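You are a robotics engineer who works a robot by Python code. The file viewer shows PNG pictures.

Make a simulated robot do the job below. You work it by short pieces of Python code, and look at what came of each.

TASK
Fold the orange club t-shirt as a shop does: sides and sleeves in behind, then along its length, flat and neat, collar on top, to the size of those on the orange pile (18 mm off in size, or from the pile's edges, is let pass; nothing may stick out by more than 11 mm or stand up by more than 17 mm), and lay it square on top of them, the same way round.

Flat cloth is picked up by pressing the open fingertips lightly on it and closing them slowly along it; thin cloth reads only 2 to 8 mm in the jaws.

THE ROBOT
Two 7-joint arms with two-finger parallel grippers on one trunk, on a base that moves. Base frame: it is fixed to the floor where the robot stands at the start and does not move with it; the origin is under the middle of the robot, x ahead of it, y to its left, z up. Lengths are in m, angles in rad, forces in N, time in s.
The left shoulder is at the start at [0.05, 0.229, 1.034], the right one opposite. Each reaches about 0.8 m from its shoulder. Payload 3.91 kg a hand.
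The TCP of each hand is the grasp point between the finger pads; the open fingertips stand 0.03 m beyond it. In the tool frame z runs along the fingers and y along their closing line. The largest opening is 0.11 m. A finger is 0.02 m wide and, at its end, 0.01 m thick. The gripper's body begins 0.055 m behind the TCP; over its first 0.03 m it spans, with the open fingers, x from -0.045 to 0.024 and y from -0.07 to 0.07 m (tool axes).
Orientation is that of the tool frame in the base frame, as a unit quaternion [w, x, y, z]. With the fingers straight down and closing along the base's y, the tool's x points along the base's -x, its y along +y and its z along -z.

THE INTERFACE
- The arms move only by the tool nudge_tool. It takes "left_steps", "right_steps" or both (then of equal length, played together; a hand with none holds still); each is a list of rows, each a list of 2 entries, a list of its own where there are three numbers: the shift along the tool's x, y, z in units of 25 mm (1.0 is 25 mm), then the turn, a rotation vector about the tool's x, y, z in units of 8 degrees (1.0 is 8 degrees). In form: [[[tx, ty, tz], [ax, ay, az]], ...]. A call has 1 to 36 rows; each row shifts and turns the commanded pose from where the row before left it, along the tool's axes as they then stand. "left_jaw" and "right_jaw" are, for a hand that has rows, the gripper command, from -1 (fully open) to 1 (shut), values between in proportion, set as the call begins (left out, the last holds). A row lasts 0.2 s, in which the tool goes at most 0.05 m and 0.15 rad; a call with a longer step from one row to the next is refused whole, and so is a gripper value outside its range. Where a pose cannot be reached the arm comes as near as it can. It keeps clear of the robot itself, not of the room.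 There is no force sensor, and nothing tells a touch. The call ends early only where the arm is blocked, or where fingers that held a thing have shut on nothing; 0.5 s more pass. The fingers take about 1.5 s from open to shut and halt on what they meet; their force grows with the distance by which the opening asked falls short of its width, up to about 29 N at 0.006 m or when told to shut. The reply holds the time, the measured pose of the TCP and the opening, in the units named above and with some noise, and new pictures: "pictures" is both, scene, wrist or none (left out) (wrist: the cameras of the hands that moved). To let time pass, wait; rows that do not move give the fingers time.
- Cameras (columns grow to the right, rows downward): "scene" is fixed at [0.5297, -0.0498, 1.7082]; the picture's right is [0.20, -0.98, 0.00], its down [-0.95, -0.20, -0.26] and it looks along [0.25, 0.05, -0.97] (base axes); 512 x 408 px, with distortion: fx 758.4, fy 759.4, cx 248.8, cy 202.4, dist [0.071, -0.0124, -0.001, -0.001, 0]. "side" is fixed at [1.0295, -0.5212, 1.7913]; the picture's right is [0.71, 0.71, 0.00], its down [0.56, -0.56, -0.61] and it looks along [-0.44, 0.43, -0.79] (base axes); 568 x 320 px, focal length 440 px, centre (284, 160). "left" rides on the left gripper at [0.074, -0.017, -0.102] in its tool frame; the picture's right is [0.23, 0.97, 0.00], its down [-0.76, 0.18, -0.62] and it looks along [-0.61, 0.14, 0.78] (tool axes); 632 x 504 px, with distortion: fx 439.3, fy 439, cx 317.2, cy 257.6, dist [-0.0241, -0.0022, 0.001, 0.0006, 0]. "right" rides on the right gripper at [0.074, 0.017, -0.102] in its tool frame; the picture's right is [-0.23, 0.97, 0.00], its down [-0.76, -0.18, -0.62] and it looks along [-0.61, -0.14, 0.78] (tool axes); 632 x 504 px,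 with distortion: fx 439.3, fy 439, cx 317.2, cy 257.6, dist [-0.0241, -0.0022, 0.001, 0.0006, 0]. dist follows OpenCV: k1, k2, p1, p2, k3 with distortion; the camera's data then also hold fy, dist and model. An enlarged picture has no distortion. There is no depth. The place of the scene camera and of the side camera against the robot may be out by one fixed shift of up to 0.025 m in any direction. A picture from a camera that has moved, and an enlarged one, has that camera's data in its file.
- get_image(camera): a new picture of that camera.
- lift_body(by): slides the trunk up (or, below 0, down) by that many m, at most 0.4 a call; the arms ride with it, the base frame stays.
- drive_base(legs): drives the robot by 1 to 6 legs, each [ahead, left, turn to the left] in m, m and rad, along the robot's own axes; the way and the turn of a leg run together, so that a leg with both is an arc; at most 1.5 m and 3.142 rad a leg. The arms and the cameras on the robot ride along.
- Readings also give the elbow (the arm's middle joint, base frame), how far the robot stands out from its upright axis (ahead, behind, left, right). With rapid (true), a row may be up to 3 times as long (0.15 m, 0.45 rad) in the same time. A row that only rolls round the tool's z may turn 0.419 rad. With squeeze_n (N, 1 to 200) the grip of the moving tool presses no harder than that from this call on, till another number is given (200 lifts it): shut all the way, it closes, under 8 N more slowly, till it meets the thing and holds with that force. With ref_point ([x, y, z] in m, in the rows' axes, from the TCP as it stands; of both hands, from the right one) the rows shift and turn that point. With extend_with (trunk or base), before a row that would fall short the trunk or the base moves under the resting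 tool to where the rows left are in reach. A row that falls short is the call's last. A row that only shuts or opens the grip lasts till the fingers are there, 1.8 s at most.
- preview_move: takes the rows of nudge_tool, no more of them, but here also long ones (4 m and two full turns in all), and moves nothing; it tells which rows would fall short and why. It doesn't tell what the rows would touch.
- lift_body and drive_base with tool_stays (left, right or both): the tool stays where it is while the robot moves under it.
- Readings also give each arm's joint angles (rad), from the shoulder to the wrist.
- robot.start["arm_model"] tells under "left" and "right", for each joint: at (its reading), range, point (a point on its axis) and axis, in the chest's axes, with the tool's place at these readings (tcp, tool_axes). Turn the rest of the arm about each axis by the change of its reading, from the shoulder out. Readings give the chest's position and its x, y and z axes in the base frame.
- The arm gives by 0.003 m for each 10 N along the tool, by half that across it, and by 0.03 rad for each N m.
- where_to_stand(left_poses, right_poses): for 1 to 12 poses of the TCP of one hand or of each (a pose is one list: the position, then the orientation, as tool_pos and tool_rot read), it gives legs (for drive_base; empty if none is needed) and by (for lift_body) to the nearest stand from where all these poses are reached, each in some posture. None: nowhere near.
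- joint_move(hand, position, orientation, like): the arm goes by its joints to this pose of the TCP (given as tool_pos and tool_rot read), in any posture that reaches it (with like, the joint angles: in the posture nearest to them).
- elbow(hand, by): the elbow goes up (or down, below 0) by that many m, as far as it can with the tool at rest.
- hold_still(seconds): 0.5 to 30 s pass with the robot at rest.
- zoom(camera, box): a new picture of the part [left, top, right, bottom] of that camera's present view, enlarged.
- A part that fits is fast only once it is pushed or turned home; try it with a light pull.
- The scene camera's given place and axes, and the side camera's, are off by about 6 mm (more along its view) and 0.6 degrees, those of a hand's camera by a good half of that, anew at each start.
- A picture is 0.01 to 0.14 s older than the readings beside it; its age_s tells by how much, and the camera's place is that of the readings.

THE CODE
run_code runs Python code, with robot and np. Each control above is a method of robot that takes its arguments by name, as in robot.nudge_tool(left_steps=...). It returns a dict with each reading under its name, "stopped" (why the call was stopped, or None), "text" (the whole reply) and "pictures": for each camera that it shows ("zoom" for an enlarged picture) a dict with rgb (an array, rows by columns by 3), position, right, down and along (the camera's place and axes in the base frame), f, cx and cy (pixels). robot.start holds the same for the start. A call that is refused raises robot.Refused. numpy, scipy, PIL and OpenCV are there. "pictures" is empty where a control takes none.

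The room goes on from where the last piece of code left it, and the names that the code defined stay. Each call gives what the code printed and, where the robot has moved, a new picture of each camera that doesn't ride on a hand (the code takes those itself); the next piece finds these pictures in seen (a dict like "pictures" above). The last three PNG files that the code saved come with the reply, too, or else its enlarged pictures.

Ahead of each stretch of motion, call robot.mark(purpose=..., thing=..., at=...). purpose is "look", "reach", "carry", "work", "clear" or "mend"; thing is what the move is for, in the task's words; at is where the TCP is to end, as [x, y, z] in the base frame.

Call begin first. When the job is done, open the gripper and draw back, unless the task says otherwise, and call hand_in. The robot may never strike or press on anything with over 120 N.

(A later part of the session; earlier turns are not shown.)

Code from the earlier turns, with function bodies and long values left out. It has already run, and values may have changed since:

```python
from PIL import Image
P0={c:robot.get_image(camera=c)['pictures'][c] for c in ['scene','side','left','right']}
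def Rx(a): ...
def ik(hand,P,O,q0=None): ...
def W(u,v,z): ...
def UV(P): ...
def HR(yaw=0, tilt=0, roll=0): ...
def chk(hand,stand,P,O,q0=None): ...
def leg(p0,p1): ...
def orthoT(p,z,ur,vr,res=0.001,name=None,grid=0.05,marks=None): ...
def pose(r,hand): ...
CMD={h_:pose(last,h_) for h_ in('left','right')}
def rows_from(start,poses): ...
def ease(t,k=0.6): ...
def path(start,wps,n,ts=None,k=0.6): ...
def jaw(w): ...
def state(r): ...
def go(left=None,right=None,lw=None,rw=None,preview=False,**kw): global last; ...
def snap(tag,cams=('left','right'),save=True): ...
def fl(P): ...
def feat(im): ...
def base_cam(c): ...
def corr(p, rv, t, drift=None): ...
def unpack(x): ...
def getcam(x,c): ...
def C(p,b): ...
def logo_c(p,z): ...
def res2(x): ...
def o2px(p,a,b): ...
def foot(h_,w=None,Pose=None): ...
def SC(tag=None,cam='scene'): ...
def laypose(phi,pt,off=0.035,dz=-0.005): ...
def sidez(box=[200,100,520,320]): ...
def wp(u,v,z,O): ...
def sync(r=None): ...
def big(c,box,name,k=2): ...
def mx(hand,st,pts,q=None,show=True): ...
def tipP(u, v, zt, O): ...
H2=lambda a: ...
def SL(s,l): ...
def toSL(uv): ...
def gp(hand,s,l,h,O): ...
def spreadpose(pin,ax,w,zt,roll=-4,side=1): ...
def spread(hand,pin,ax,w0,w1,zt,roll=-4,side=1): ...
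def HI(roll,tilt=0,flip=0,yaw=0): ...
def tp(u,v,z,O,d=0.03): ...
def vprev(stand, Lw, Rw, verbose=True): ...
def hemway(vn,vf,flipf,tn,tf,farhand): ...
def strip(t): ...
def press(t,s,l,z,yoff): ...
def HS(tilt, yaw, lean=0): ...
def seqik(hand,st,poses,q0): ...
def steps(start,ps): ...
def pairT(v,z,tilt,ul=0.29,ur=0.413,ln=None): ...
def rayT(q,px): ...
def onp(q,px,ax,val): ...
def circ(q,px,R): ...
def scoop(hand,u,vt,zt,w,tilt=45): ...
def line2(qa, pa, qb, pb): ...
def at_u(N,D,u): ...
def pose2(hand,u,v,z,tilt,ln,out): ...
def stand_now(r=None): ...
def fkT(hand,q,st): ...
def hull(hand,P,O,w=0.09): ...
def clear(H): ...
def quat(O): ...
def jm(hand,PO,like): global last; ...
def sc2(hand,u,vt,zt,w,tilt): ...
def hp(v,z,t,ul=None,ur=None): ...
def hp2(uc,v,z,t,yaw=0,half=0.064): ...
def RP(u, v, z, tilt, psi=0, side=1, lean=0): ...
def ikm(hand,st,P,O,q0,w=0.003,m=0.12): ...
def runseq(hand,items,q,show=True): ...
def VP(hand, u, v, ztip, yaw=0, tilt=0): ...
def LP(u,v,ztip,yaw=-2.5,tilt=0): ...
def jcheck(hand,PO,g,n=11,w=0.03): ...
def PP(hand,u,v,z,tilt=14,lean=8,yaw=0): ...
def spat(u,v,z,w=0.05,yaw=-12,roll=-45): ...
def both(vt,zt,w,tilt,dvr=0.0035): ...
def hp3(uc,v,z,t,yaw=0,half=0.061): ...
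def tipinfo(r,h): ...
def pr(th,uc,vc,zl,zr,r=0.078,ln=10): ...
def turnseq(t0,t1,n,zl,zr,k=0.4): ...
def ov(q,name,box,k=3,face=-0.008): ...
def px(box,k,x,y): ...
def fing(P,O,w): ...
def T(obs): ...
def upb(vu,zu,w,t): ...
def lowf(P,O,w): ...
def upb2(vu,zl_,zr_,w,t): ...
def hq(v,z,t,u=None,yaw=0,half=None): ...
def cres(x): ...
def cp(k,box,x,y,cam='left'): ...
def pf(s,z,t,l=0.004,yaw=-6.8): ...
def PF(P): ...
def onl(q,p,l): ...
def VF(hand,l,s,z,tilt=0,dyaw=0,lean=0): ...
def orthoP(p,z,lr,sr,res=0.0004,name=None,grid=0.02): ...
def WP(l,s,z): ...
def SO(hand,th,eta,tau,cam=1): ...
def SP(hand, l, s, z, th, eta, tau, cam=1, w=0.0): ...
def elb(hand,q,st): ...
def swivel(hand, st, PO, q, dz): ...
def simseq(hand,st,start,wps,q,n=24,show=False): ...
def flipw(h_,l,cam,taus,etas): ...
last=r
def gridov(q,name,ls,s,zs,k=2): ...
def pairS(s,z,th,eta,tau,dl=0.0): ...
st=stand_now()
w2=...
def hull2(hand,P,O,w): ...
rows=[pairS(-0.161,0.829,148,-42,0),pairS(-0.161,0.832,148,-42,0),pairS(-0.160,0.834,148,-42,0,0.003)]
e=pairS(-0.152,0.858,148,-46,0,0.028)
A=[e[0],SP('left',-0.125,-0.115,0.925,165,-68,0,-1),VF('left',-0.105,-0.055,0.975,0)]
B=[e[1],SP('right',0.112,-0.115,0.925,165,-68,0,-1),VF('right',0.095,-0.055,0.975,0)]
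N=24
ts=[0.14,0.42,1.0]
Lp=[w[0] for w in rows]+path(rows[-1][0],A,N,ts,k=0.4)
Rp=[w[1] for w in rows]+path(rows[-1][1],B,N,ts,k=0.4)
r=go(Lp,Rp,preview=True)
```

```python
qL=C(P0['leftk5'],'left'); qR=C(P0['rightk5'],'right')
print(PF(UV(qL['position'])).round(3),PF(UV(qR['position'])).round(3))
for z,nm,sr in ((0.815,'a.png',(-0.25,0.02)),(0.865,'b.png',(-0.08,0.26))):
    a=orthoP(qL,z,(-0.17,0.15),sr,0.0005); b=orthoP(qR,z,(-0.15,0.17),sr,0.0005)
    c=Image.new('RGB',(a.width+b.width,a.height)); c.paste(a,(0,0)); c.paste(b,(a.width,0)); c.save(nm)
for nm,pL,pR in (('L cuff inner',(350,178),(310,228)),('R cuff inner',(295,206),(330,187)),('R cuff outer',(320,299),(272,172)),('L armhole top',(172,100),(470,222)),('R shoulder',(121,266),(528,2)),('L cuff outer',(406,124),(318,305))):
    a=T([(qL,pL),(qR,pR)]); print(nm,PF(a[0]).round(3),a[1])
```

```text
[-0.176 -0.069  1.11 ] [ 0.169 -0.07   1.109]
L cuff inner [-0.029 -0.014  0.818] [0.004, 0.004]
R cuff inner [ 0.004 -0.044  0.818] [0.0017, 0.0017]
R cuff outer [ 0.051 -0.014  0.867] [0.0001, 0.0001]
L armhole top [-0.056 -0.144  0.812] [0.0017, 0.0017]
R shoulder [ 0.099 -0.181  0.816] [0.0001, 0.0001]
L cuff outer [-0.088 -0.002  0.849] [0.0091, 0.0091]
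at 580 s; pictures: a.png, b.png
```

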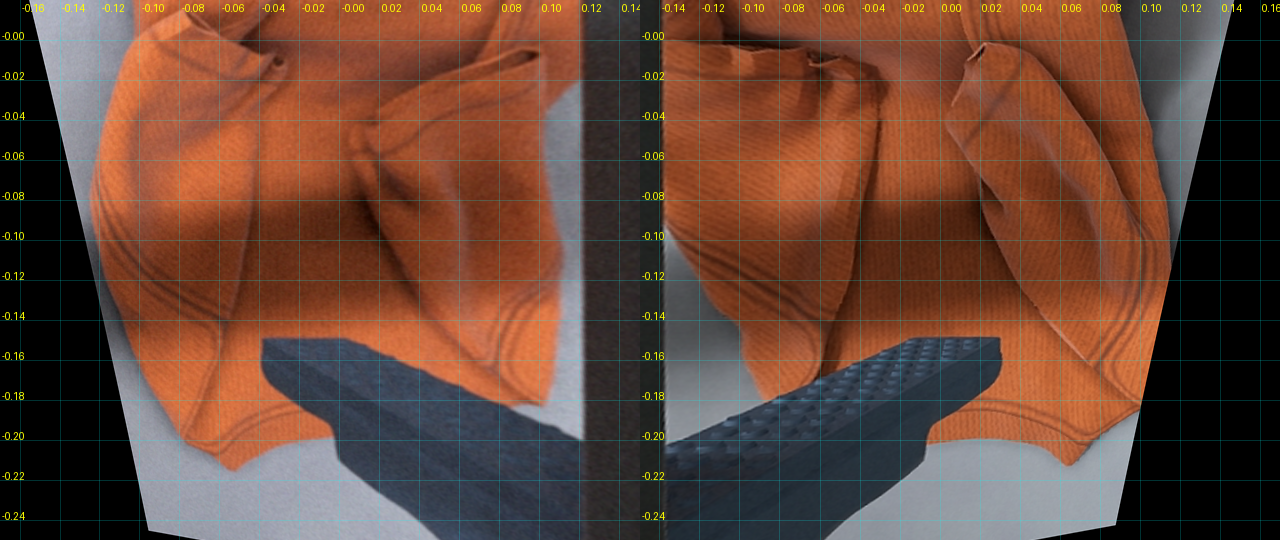

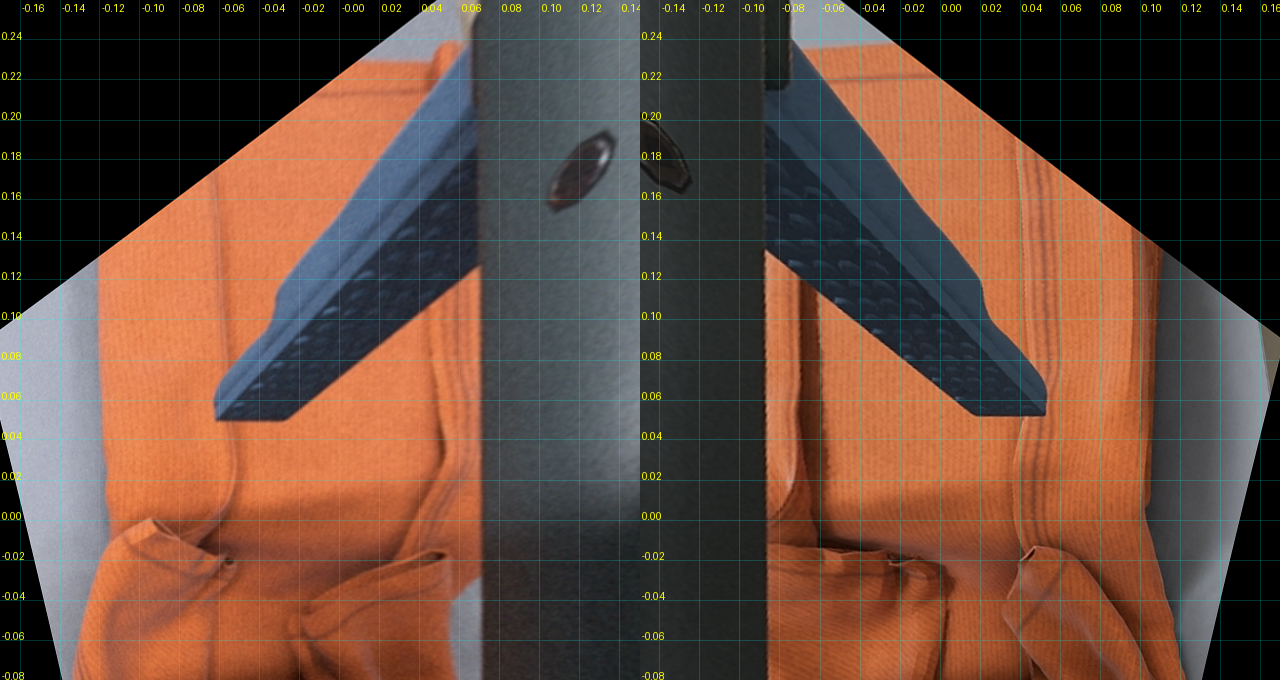

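```python
A=[VF('left',-0.130,0.105,0.935),VF('left',-0.137,0.13,0.895),VF('left',-0.136,0.13,0.866)]
B=[VF('right',0.116,0.105,0.935),VF('right',0.122,0.13,0.895),VF('right',0.121,0.13,0.8685)]
N=13; ts=[0.6,0.8,1.0]
Lp=path(CMD['left'],A,N,ts); Rp=path(CMD['right'],B,N,ts)
print(steps(CMD['left'],Lp))
r=go(Lp+[VF('left',-0.07,0.13,0.86)],Rp+[VF('right',0.065,0.13,0.86)],preview=True)
if 'every row' in r['text']:
    robot.mark(purpose='mend',thing='side folds of the hem half: roll them inward to the width of the pile',at=[float(x) for x in VF('left',-0.07,0.13,0.86)[0]])
    go(Lp,Rp,lw=0.10,rw=0.10); snap('k6'); zd=big('side',[448,200,568,320],'z2.png',2)
```

```text
(np.float64(0.0265), 0.0)
every row is in reach
left uvz [0.5585 0.4458 0.8963] err mm [1.3 0.5 0.3] rot 0.4 w 0.1 q [ 1.38  0.17 -1.39  0.7   1.34 -1.52 -1.  ]
right uvz [0.8111 0.4079 0.8997] err mm [-0.4 -0.3  1.2] rot 0.4 w 0.1002 q [ 1.41  0.08 -1.39  0.52  1.34 -1.51 -1.2 ]
t 583.1 stopped None chest [ 0.5615 -0.1913  1.159 ]
["left joints allow a turn about the tool's z of: [1.92, -4.014]", "right joints allow a turn about the tool's z of: [4.189, -1.745]"]
at 583 s; pictures: scene, side, left.png, right.png, z2.png
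```

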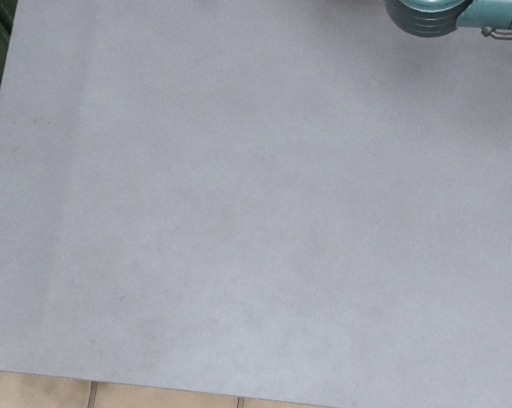

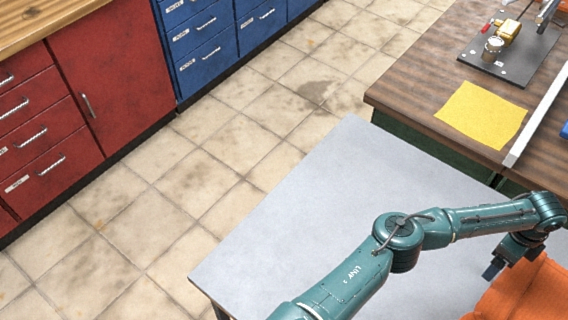

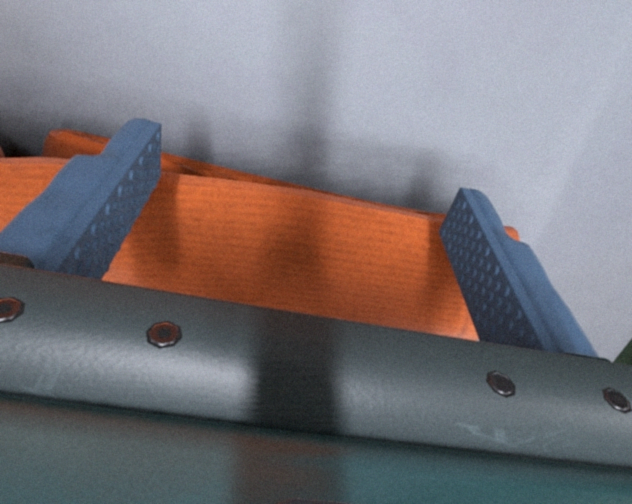

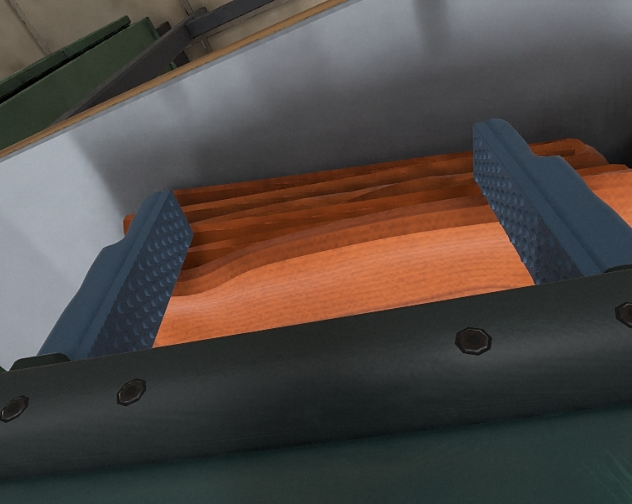

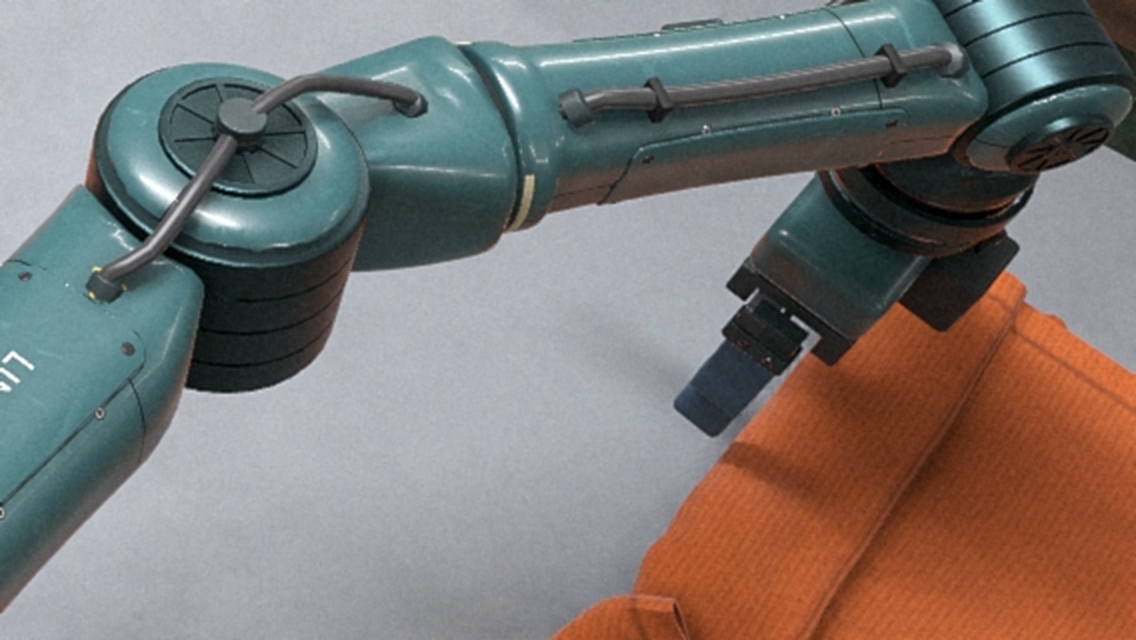

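```python
qL=C(P0['leftk6'],'left'); qR=C(P0['rightk6'],'right')
print(PF(UV(qL['position'])).round(3),PF(UV(qR['position'])).round(3))
for p in ((180,297),(250,265),(350,240),(480,222),(620,170)): print('R edge',[PF(onp(qR,p,2,z)).round(3) for z in(0.858,0.866)])
for p in ((200,268),(260,243),(370,215),(470,200)): print('R pile top?',[PF(onp(qR,p,2,z)).round(3) for z in(0.85,)])
for p in ((180,192),(350,163),(575,140)): print('R pile bottom',[PF(onp(qR,p,2,z)).round(3) for z in(0.803,)])
for p in ((5,158),(170,172),(300,190),(440,213)): print('L edge',[PF(onp(qL,p,2,z)).round(3) for z in(0.858,0.866)])
for p in ((55,131),(170,155),(300,186)): print('L pile bottom',[PF(onp(qL,p,2,z)).round(3) for z in(0.803,)])
big('right',[150,130,510,330],'zr.png',2)
```

```text
[-0.206  0.117  1.001] [0.194 0.115 1.003]
R edge [array([0.072, 0.207, 0.858]), array([0.079, 0.202, 0.866])]
R edge [array([0.083, 0.17 , 0.858]), array([0.089, 0.167, 0.866])]
R edge [array([0.087, 0.126, 0.858]), array([0.092, 0.125, 0.866])]
R edge [array([0.084, 0.074, 0.858]), array([0.09 , 0.076, 0.866])]
R edge [array([0.096, 0.023, 0.858]), array([0.101, 0.028, 0.866])]
R pile top? [array([0.08 , 0.196, 0.85 ])]
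R pile top? [array([0.088, 0.165, 0.85 ])]
R pile top? [array([0.091, 0.116, 0.85 ])]
R pile top? [array([0.09 , 0.075, 0.85 ])]
R pile bottom [array([0.096, 0.211, 0.803])]
R pile bottom [array([0.093, 0.121, 0.803])]
R pile bottom [array([0.081, 0.013, 0.803])]
L edge [array([-0.114,  0.023,  0.858]), array([-0.12 ,  0.028,  0.866])]
L edge [array([-0.122,  0.081,  0.858]), array([-0.126,  0.083,  0.866])]
L edge [array([-0.125,  0.128,  0.858]), array([-0.129,  0.128,  0.866])]
L edge [array([-0.127,  0.183,  0.858]), array([-0.131,  0.179,  0.866])]
L pile bottom [array([-0.099,  0.013,  0.803])]
L pile bottom [array([-0.099,  0.067,  0.803])]
L pile bottom [array([-0.096,  0.132,  0.803])]
at 583 s; pictures: zr.png
```

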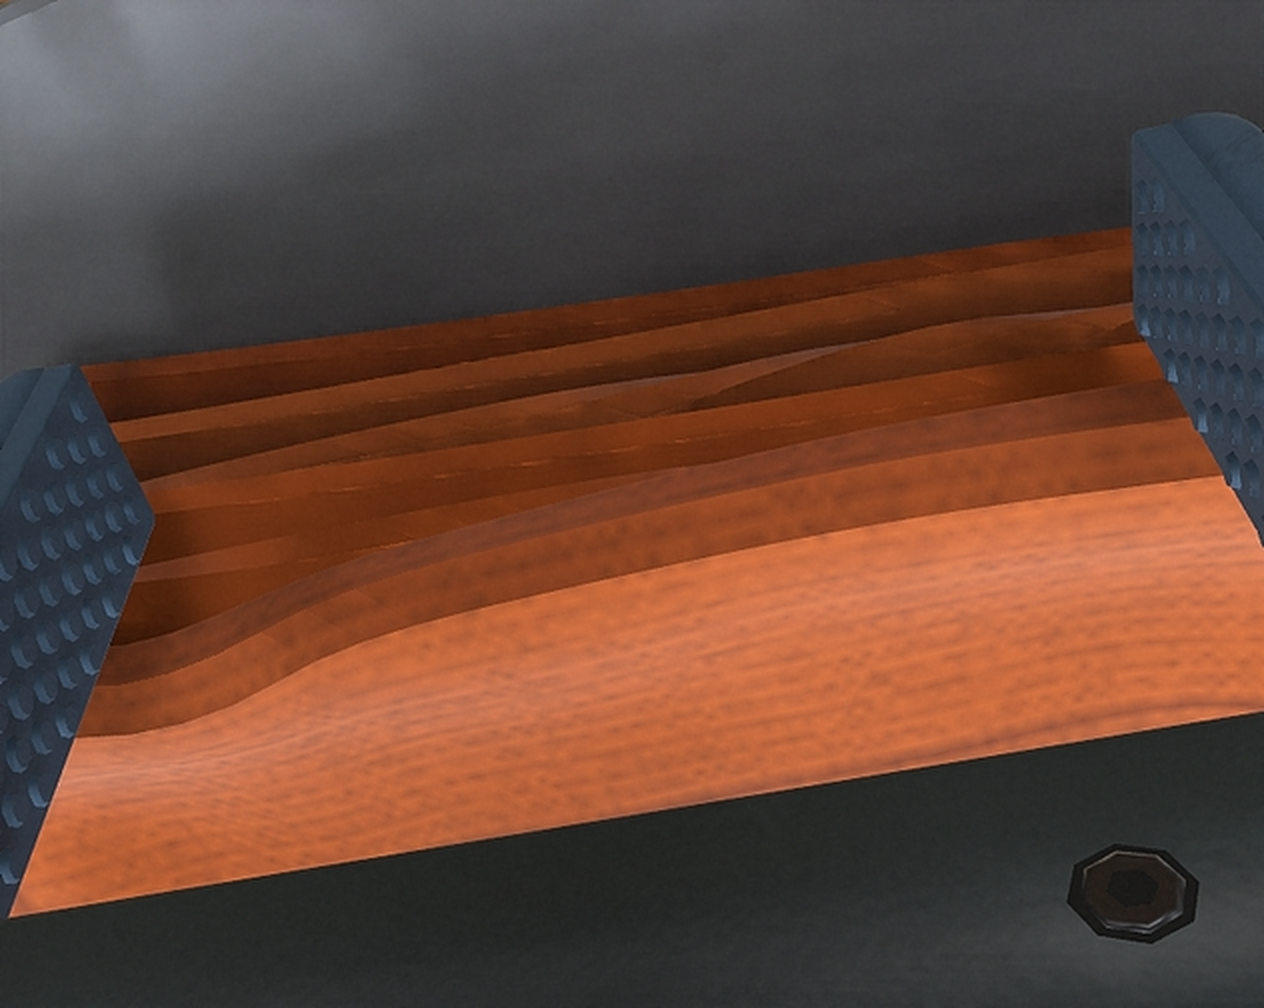

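```python
A=[VF('left',-0.120,0.13,0.8645),VF('left',-0.096,0.13,0.8675)]
B=[VF('right',0.108,0.13,0.868),VF('right',0.090,0.13,0.8695)]
Lp=path(CMD['left'],A,7); Rp=path(CMD['right'],B,7)
go(Lp,Rp); snap('k7'); zd=big('side',[448,200,568,320],'z2.png',2)
```

```text
left uvz [0.598  0.4394 0.8977] err mm [ 1.3 -0.1  0.2] rot 0.4 w 0.1 q [ 1.39  0.04 -1.38  0.57  1.32 -1.52 -1.  ]
right uvz [0.78   0.4124 0.901 ] err mm [-0.8 -0.3  1.5] rot 0.4 w 0.1001 q [ 1.41 -0.01 -1.38  0.44  1.33 -1.51 -1.18]
t 584.8 stopped None chest [ 0.5614 -0.1914  1.159 ]
["left joints allow a turn about the tool's z of: [1.92, -4.014]", "right joints allow a turn about the tool's z of: [4.189, -1.745]"]
at 585 s; pictures: scene, side, left.png, right.png, z2.png
```

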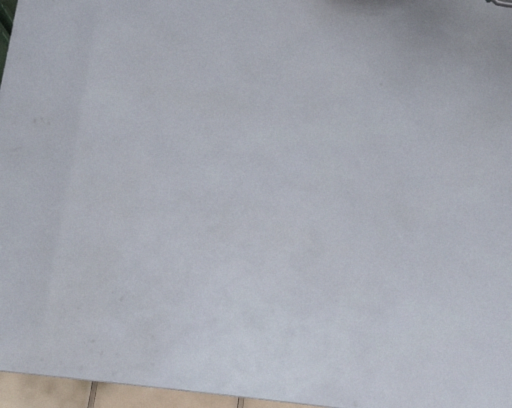

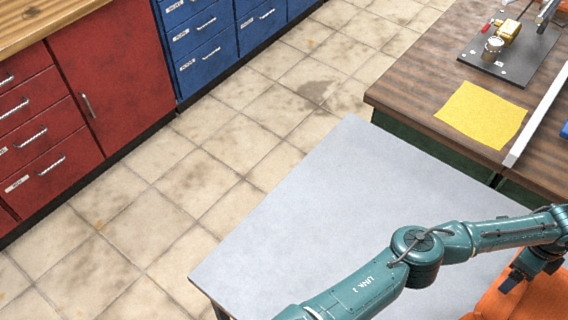

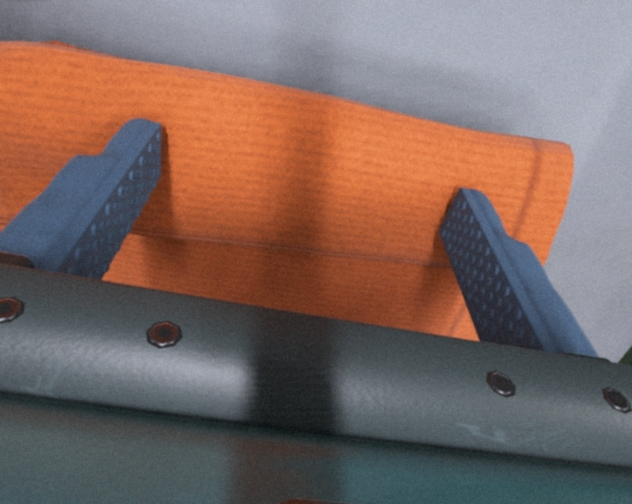

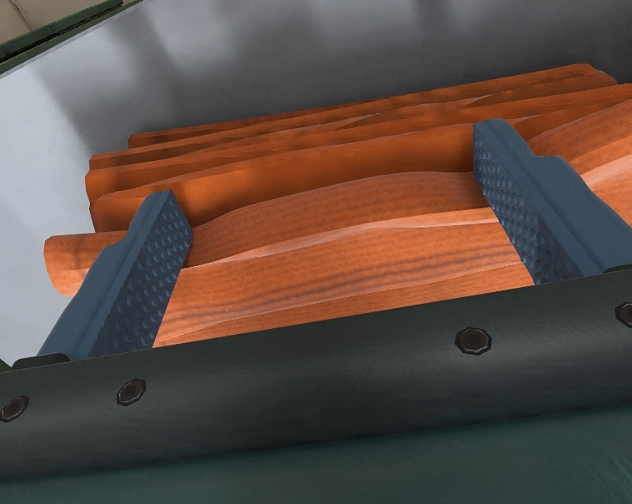

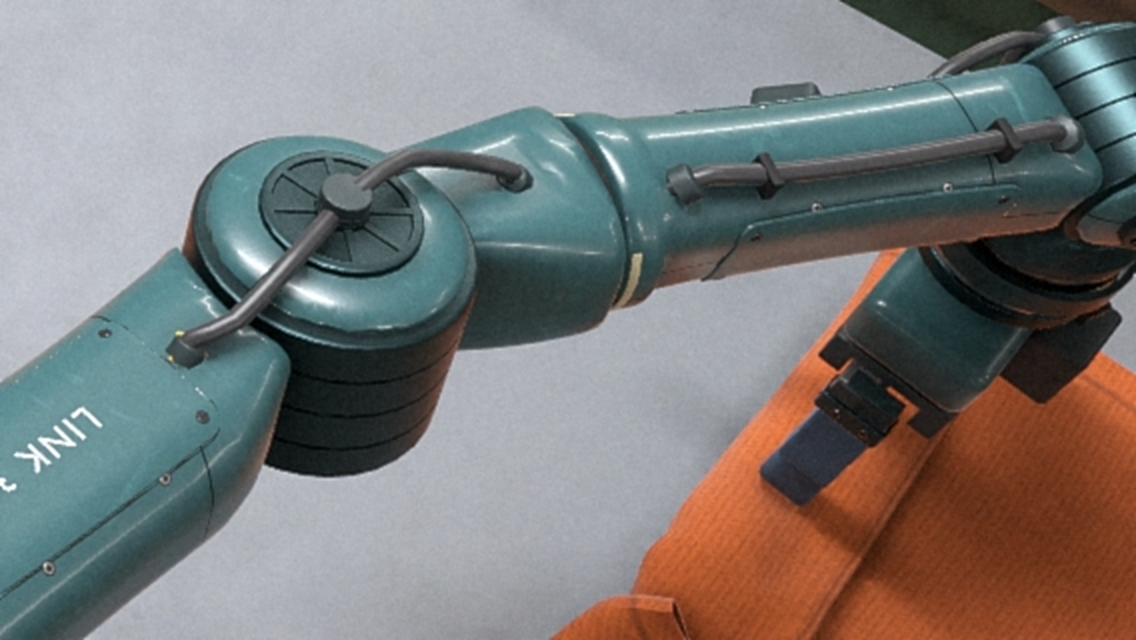

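```python
A=[VF('left',-0.096,0.13,0.880,0,0,3),VF('left',-0.078,0.13,0.884,0,0,13),VF('left',-0.073,0.13,0.8625,0,0,15)]
B=[VF('right',0.092,0.13,0.888,0,0,3),VF('right',0.062,0.13,0.890,0,0,13),VF('right',0.053,0.13,0.8645,0,0,15)]
N=11; ts=[0.25,0.55,1.0]
Lp=path(CMD['left'],A,N,ts); Rp=path(CMD['right'],B,N,ts)
print(steps(CMD['left'],Lp))
r=go(Lp+[VF('left',-0.015,0.13,0.86,0,0,20)],Rp+[VF('right',0.025,0.13,0.86,0,0,20)],preview=True)
if 'every row' in r['text']:
    go(Lp,Rp); snap('k8'); zd=big('side',[448,200,568,320],'z2.png',2)
```

```text
(np.float64(0.0067), 0.069)
every row is in reach
left uvz [0.6129 0.437  0.8925] err mm [ 1.  -0.3  1. ] rot 0.3 w 0.1 q [ 1.34  0.13 -1.3   0.66  1.46 -1.4  -1.04]
right uvz [0.7521 0.4161 0.9001] err mm [ 0.3 -0.7  6.6] rot 0.4 w 0.1002 q [ 1.36  0.04 -1.23  0.48  1.43 -1.44 -1.23]
t 588.1 stopped None chest [ 0.5612 -0.1922  1.1592]
["left joints allow a turn about the tool's z of: [1.92, -4.014]", "right joints allow a turn about the tool's z of: [4.189, -1.745]"]
at 588 s; pictures: scene, side, left.png, right.png, z2.png
```

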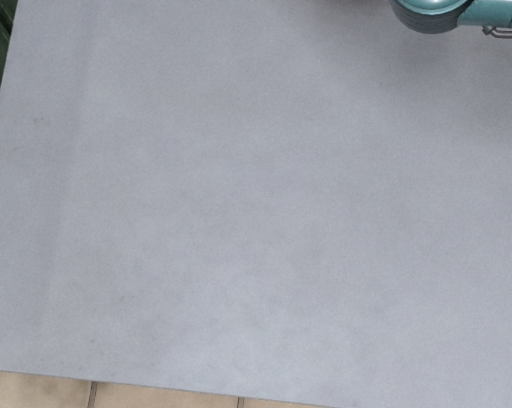

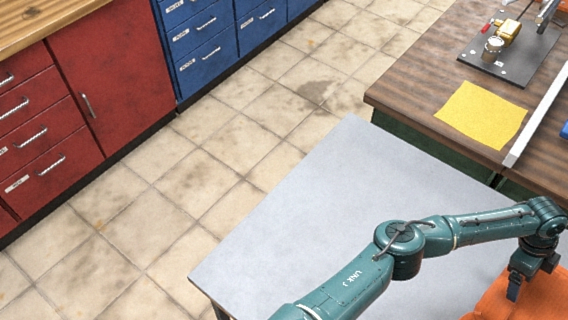

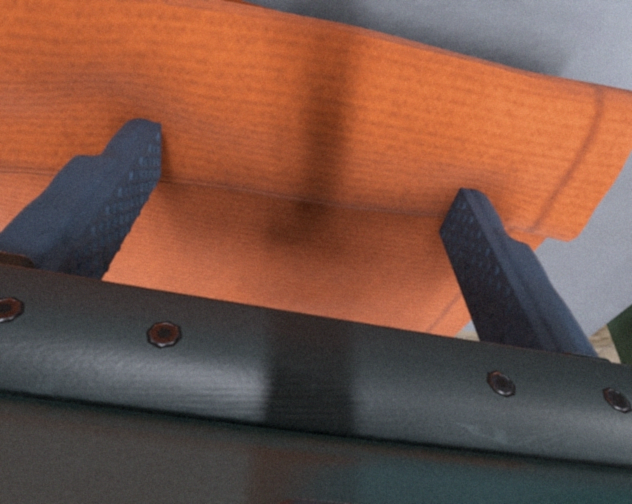

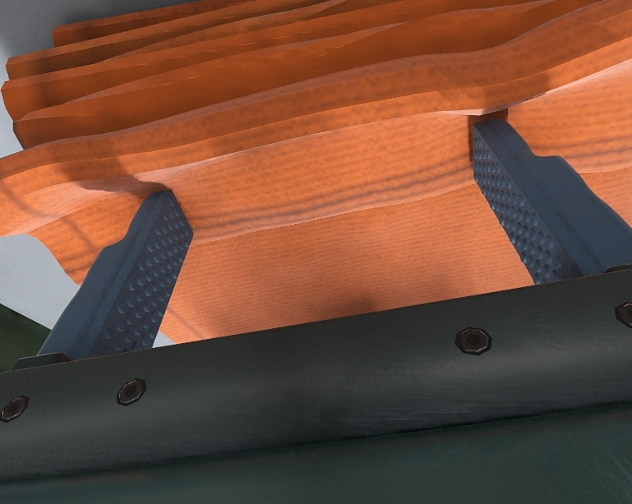

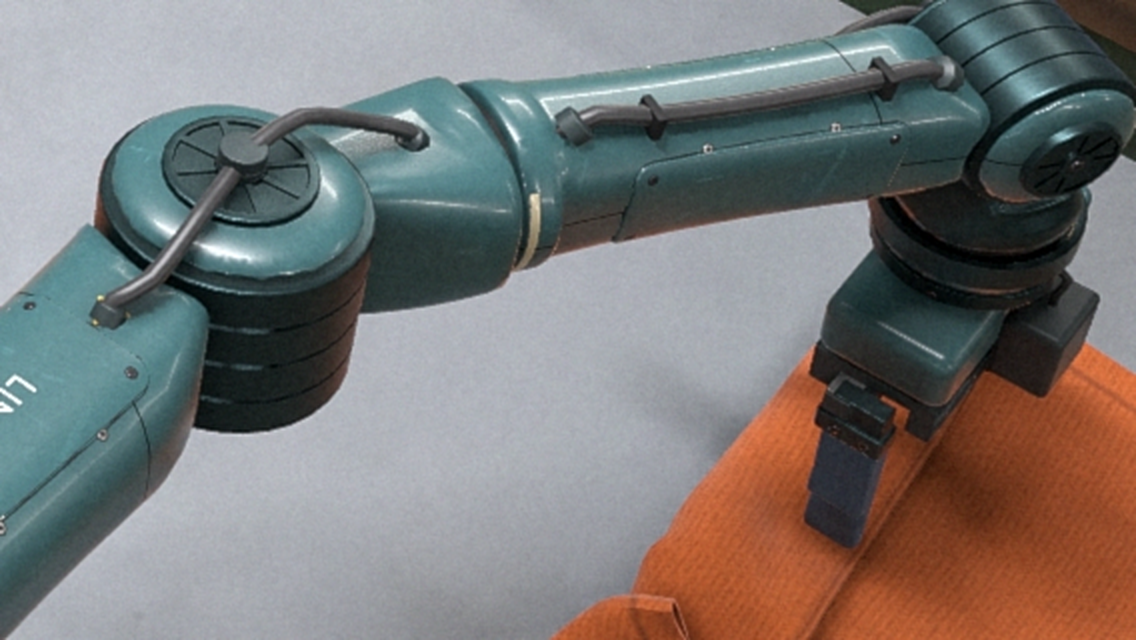

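```python
A=[VF('left',-0.072,0.13,0.8628,0,0,15),VF('left',-0.053,0.13,0.8630,0,0,16)]
B=[VF('right',0.053,0.13,0.8692,0,0,15),VF('right',0.041,0.13,0.8685,0,0,16)]
Lp=path(CMD['left'],A,6,[0.25,1.0]); Rp=path(CMD['right'],B,6,[0.25,1.0])
go(Lp,Rp); snap('k9'); zd=big('side',[448,200,568,320],'z2.png',2)
```

```text
left uvz [0.632  0.4344 0.892 ] err mm [ 0.9 -0.1  0.2] rot 0.4 w 0.1 q [ 1.34  0.08 -1.28  0.61  1.46 -1.39 -1.04]
right uvz [0.7407 0.4183 0.9005] err mm [ 0.2 -0.3  3.2] rot 0.5 w 0.1001 q [ 1.36  0.   -1.22  0.46  1.42 -1.44 -1.23]
t 589.5 stopped None chest [ 0.5612 -0.1918  1.1592]
["left joints allow a turn about the tool's z of: [1.92, -4.014]", "right joints allow a turn about the tool's z of: [4.189, -1.745]"]
at 590 s; pictures: scene, side, left.png, right.png, z2.png
```

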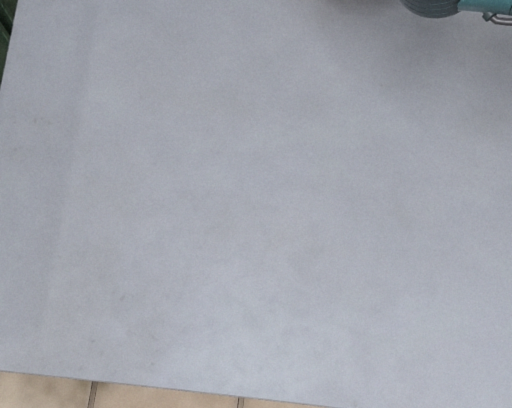

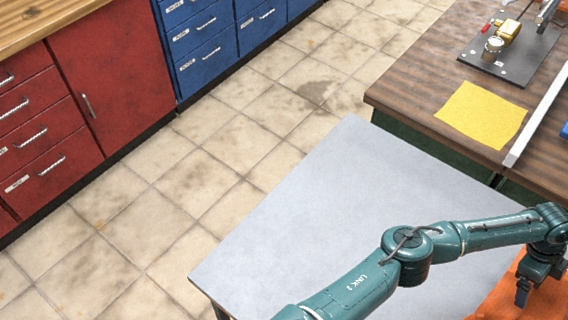

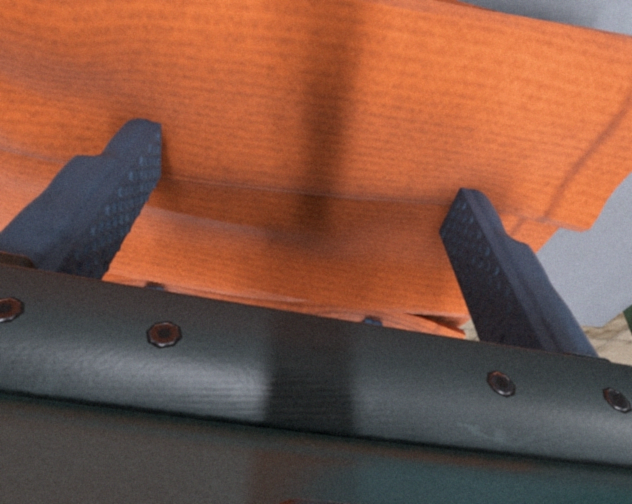

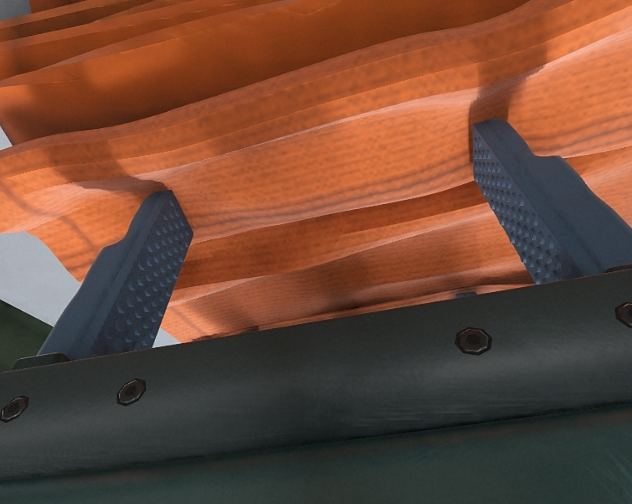

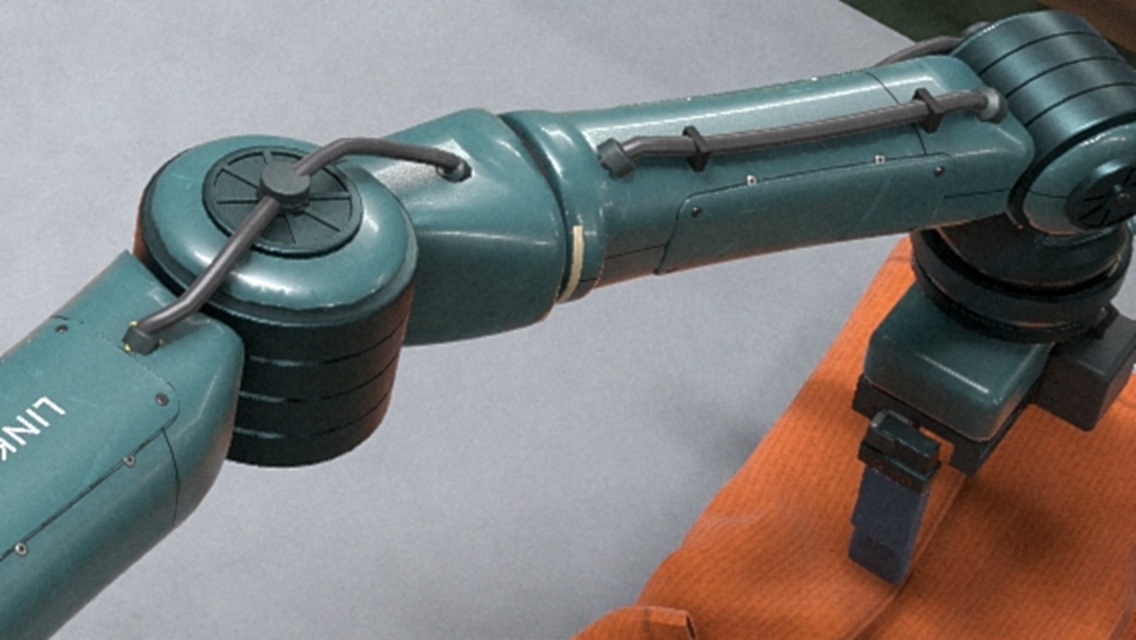

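```python
A=[VF('left',-0.053,0.13,0.8632,0,0,16),VF('left',-0.052,0.13,0.8632,0,0,16),VF('left',-0.033,0.13,0.8635,0,0,18)]
B=[VF('right',0.055,0.13,0.8688,0,0,16),VF('right',0.054,0.13,0.8722,0,0,16),VF('right',0.040,0.13,0.8722,0,0,18)]
ts=[0.35,0.5,1.0]
Lp=path(CMD['left'],A,11,ts); Rp=path(CMD['right'],B,11,ts)
go(Lp,Rp); snap('k10'); zd=big('side',[448,200,568,320],'z2.png',2)
```

```text
left uvz [0.6509 0.4325 0.8921] err mm [1.  0.8 0.1] rot 0.5 w 0.1 q [ 1.34  0.03 -1.26  0.55  1.47 -1.37 -1.07]
right uvz [0.7408 0.4176 0.9027] err mm [ 0.3 -0.9  2. ] rot 0.3 w 0.1002 q [ 1.35  0.03 -1.19  0.49  1.43 -1.44 -1.23]
t 592.6 stopped None chest [ 0.5611 -0.1915  1.1593]
["left joints allow a turn about the tool's z of: [1.92, -4.014]", "right joints allow a turn about the tool's z of: [4.189, -1.745]"]
at 593 s; pictures: scene, side, left.png, right.png, z2.png
```

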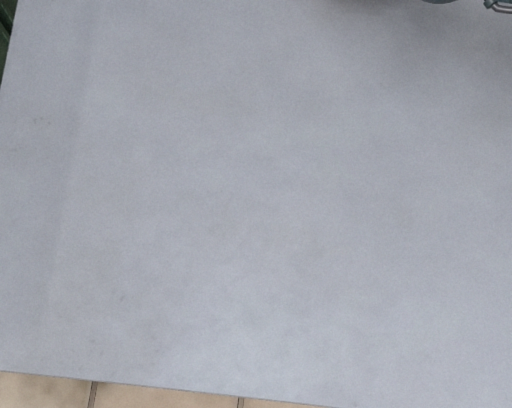

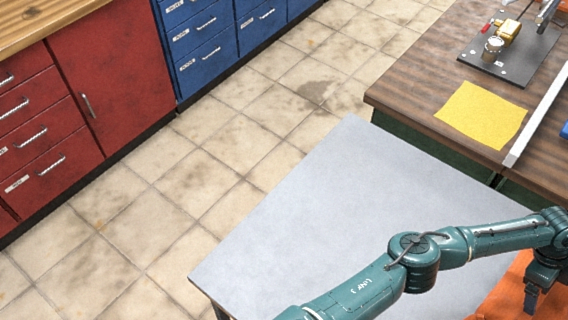

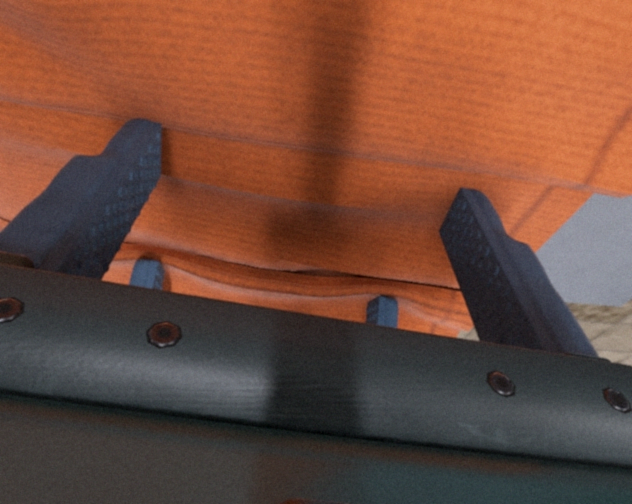

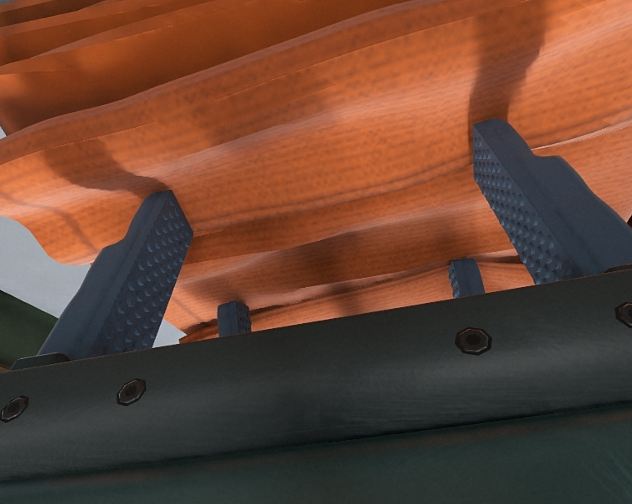

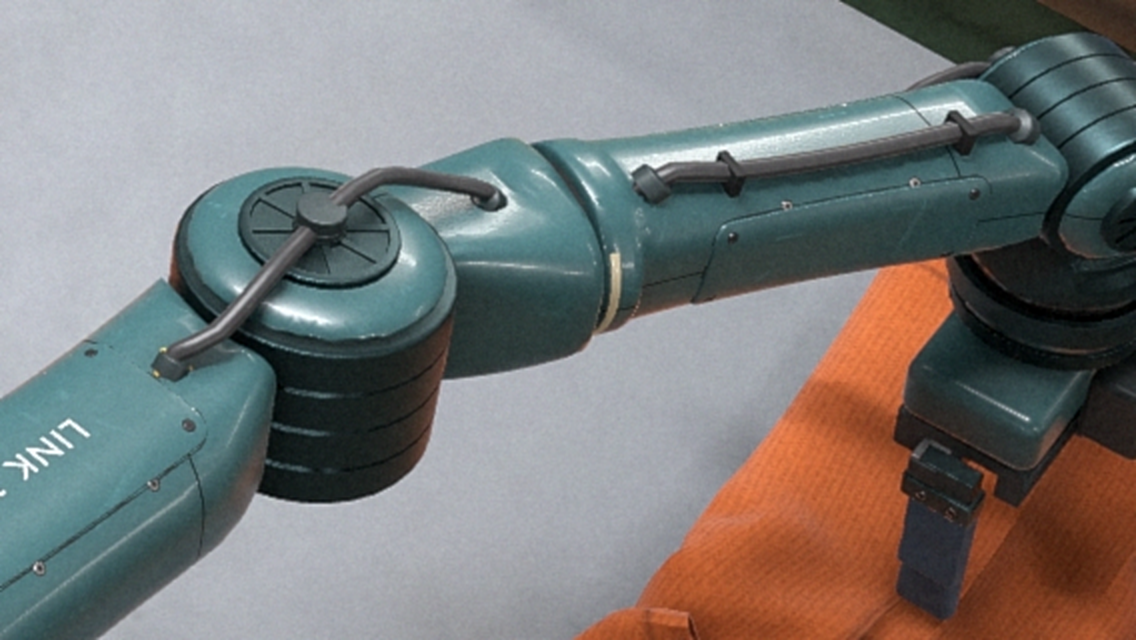

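```python
qL=C(P0['leftk10'],'left'); qR=C(P0['rightk10'],'right')
print(PF(UV(qL['position'])).round(3),PF(UV(qR['position'])).round(3))
for p in ((5,133),(110,100),(250,52),(400,4)): print('R edge',[PF(onp(qR,p,2,z)).round(3) for z in(0.866,0.872)])
for p in ((60,262),(200,262),(350,228),(470,183),(600,130)): print('R free',PF(onp(qR,p,2,0.868)).round(3))
for p in ((5,99),(165,130),(320,153),(470,177),(590,190)): print('L free',PF(onp(qL,p,2,0.862)).round(3))
print('side cam, left edge',[PF(onp(zd,(x/2,y/2),2,0.86)).round(3) for x,y in((650,585),(685,545),(720,490),(770,430),(830,345),(880,270))])
big('right',[100,150,600,350],'zr.png',2)
```

```text
[-0.141  0.117  0.969] [0.149 0.115 0.979]
R edge [array([0.081, 0.221, 0.866]), array([0.085, 0.215, 0.872])]
R edge [array([0.083, 0.183, 0.866]), array([0.086, 0.18 , 0.872])]
R edge [array([0.086, 0.139, 0.866]), array([0.089, 0.138, 0.872])]
R edge [array([0.089, 0.099, 0.866]), array([0.092, 0.1  , 0.872])]
R free [0.018 0.25  0.868]
R free [-0.001  0.194  0.868]
R free [0.003 0.125 0.868]
R free [0.016 0.077 0.868]
R free [0.031 0.035 0.868]
L free [-0.039  0.033  0.862]
L free [-0.039  0.082  0.862]
L free [-0.043  0.131  0.862]
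L free [-0.046  0.182  0.862]
L free [-0.052  0.223  0.862]
side cam, left edge [array([-0.104,  0.004,  0.86 ]), array([-0.104,  0.028,  0.86 ]), array([-0.106,  0.059,  0.86 ]), array([-0.106,  0.097,  0.86 ]), array([-0.108,  0.149,  0.86 ]), array([-0.112,  0.197,  0.86 ])]
at 593 s; pictures: zr.png
```

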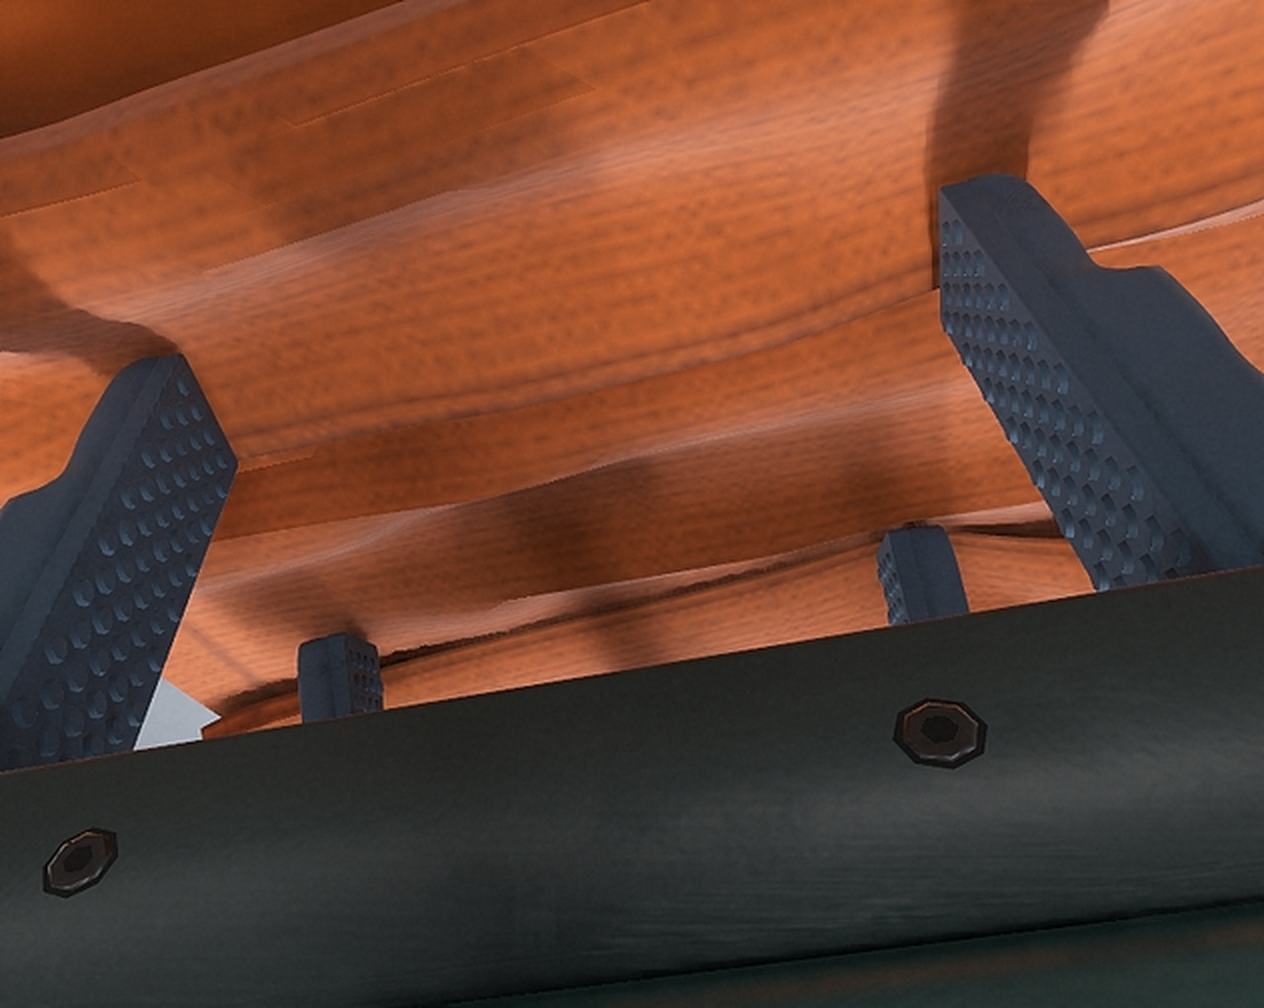

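```python
A=[VF('left',-0.037,0.13,0.876,0,0,18),VF('left',-0.060,0.13,0.876,0,0,17),VF('left',-0.060,0.13,0.8622,0,0,17),VF('left',-0.045,0.13,0.8617,0,0,18),VF('left',-0.032,0.13,0.8610,0,0,19)]
B=[VF('right',0.041,0.13,0.8688,0,0,18),VF('right',0.051,0.13,0.8692,0,0,17),VF('right',0.051,0.13,0.8735,0.5,0,17),VF('right',0.043,0.13,0.8733,0.5,0,18),VF('right',0.034,0.13,0.8728,0.5,0,19)]
ts=[0.14,0.34,0.56,0.78,1.0]
Lp=path(CMD['left'],A,16,ts,k=0.3); Rp=path(CMD['right'],B,16,ts,k=0.3)
print(steps(CMD['left'],Lp))
go(Lp,Rp); snap('k11'); zd=big('side',[448,200,568,320],'z2.png',2)
```

```text
(np.float64(0.0098), 0.006)
left uvz [0.6495 0.4323 0.8911] err mm [-1.   0.6  1.7] rot 0.3 w 0.1 q [ 1.32  0.04 -1.23  0.56  1.45 -1.37 -1.07]
right uvz [0.7346 0.4183 0.9026] err mm [-0.5 -0.8  1.4] rot 0.3 w 0.1002 q [ 1.36  0.03 -1.24  0.49  1.5  -1.41 -1.23]
t 597.1 stopped None chest [ 0.5608 -0.1919  1.1592]
["left joints allow a turn about the tool's z of: [1.92, -4.014]", "right joints allow a turn about the tool's z of: [4.189, -1.745]"]
at 598 s; pictures: scene, side, left.png, right.png, z2.png
```

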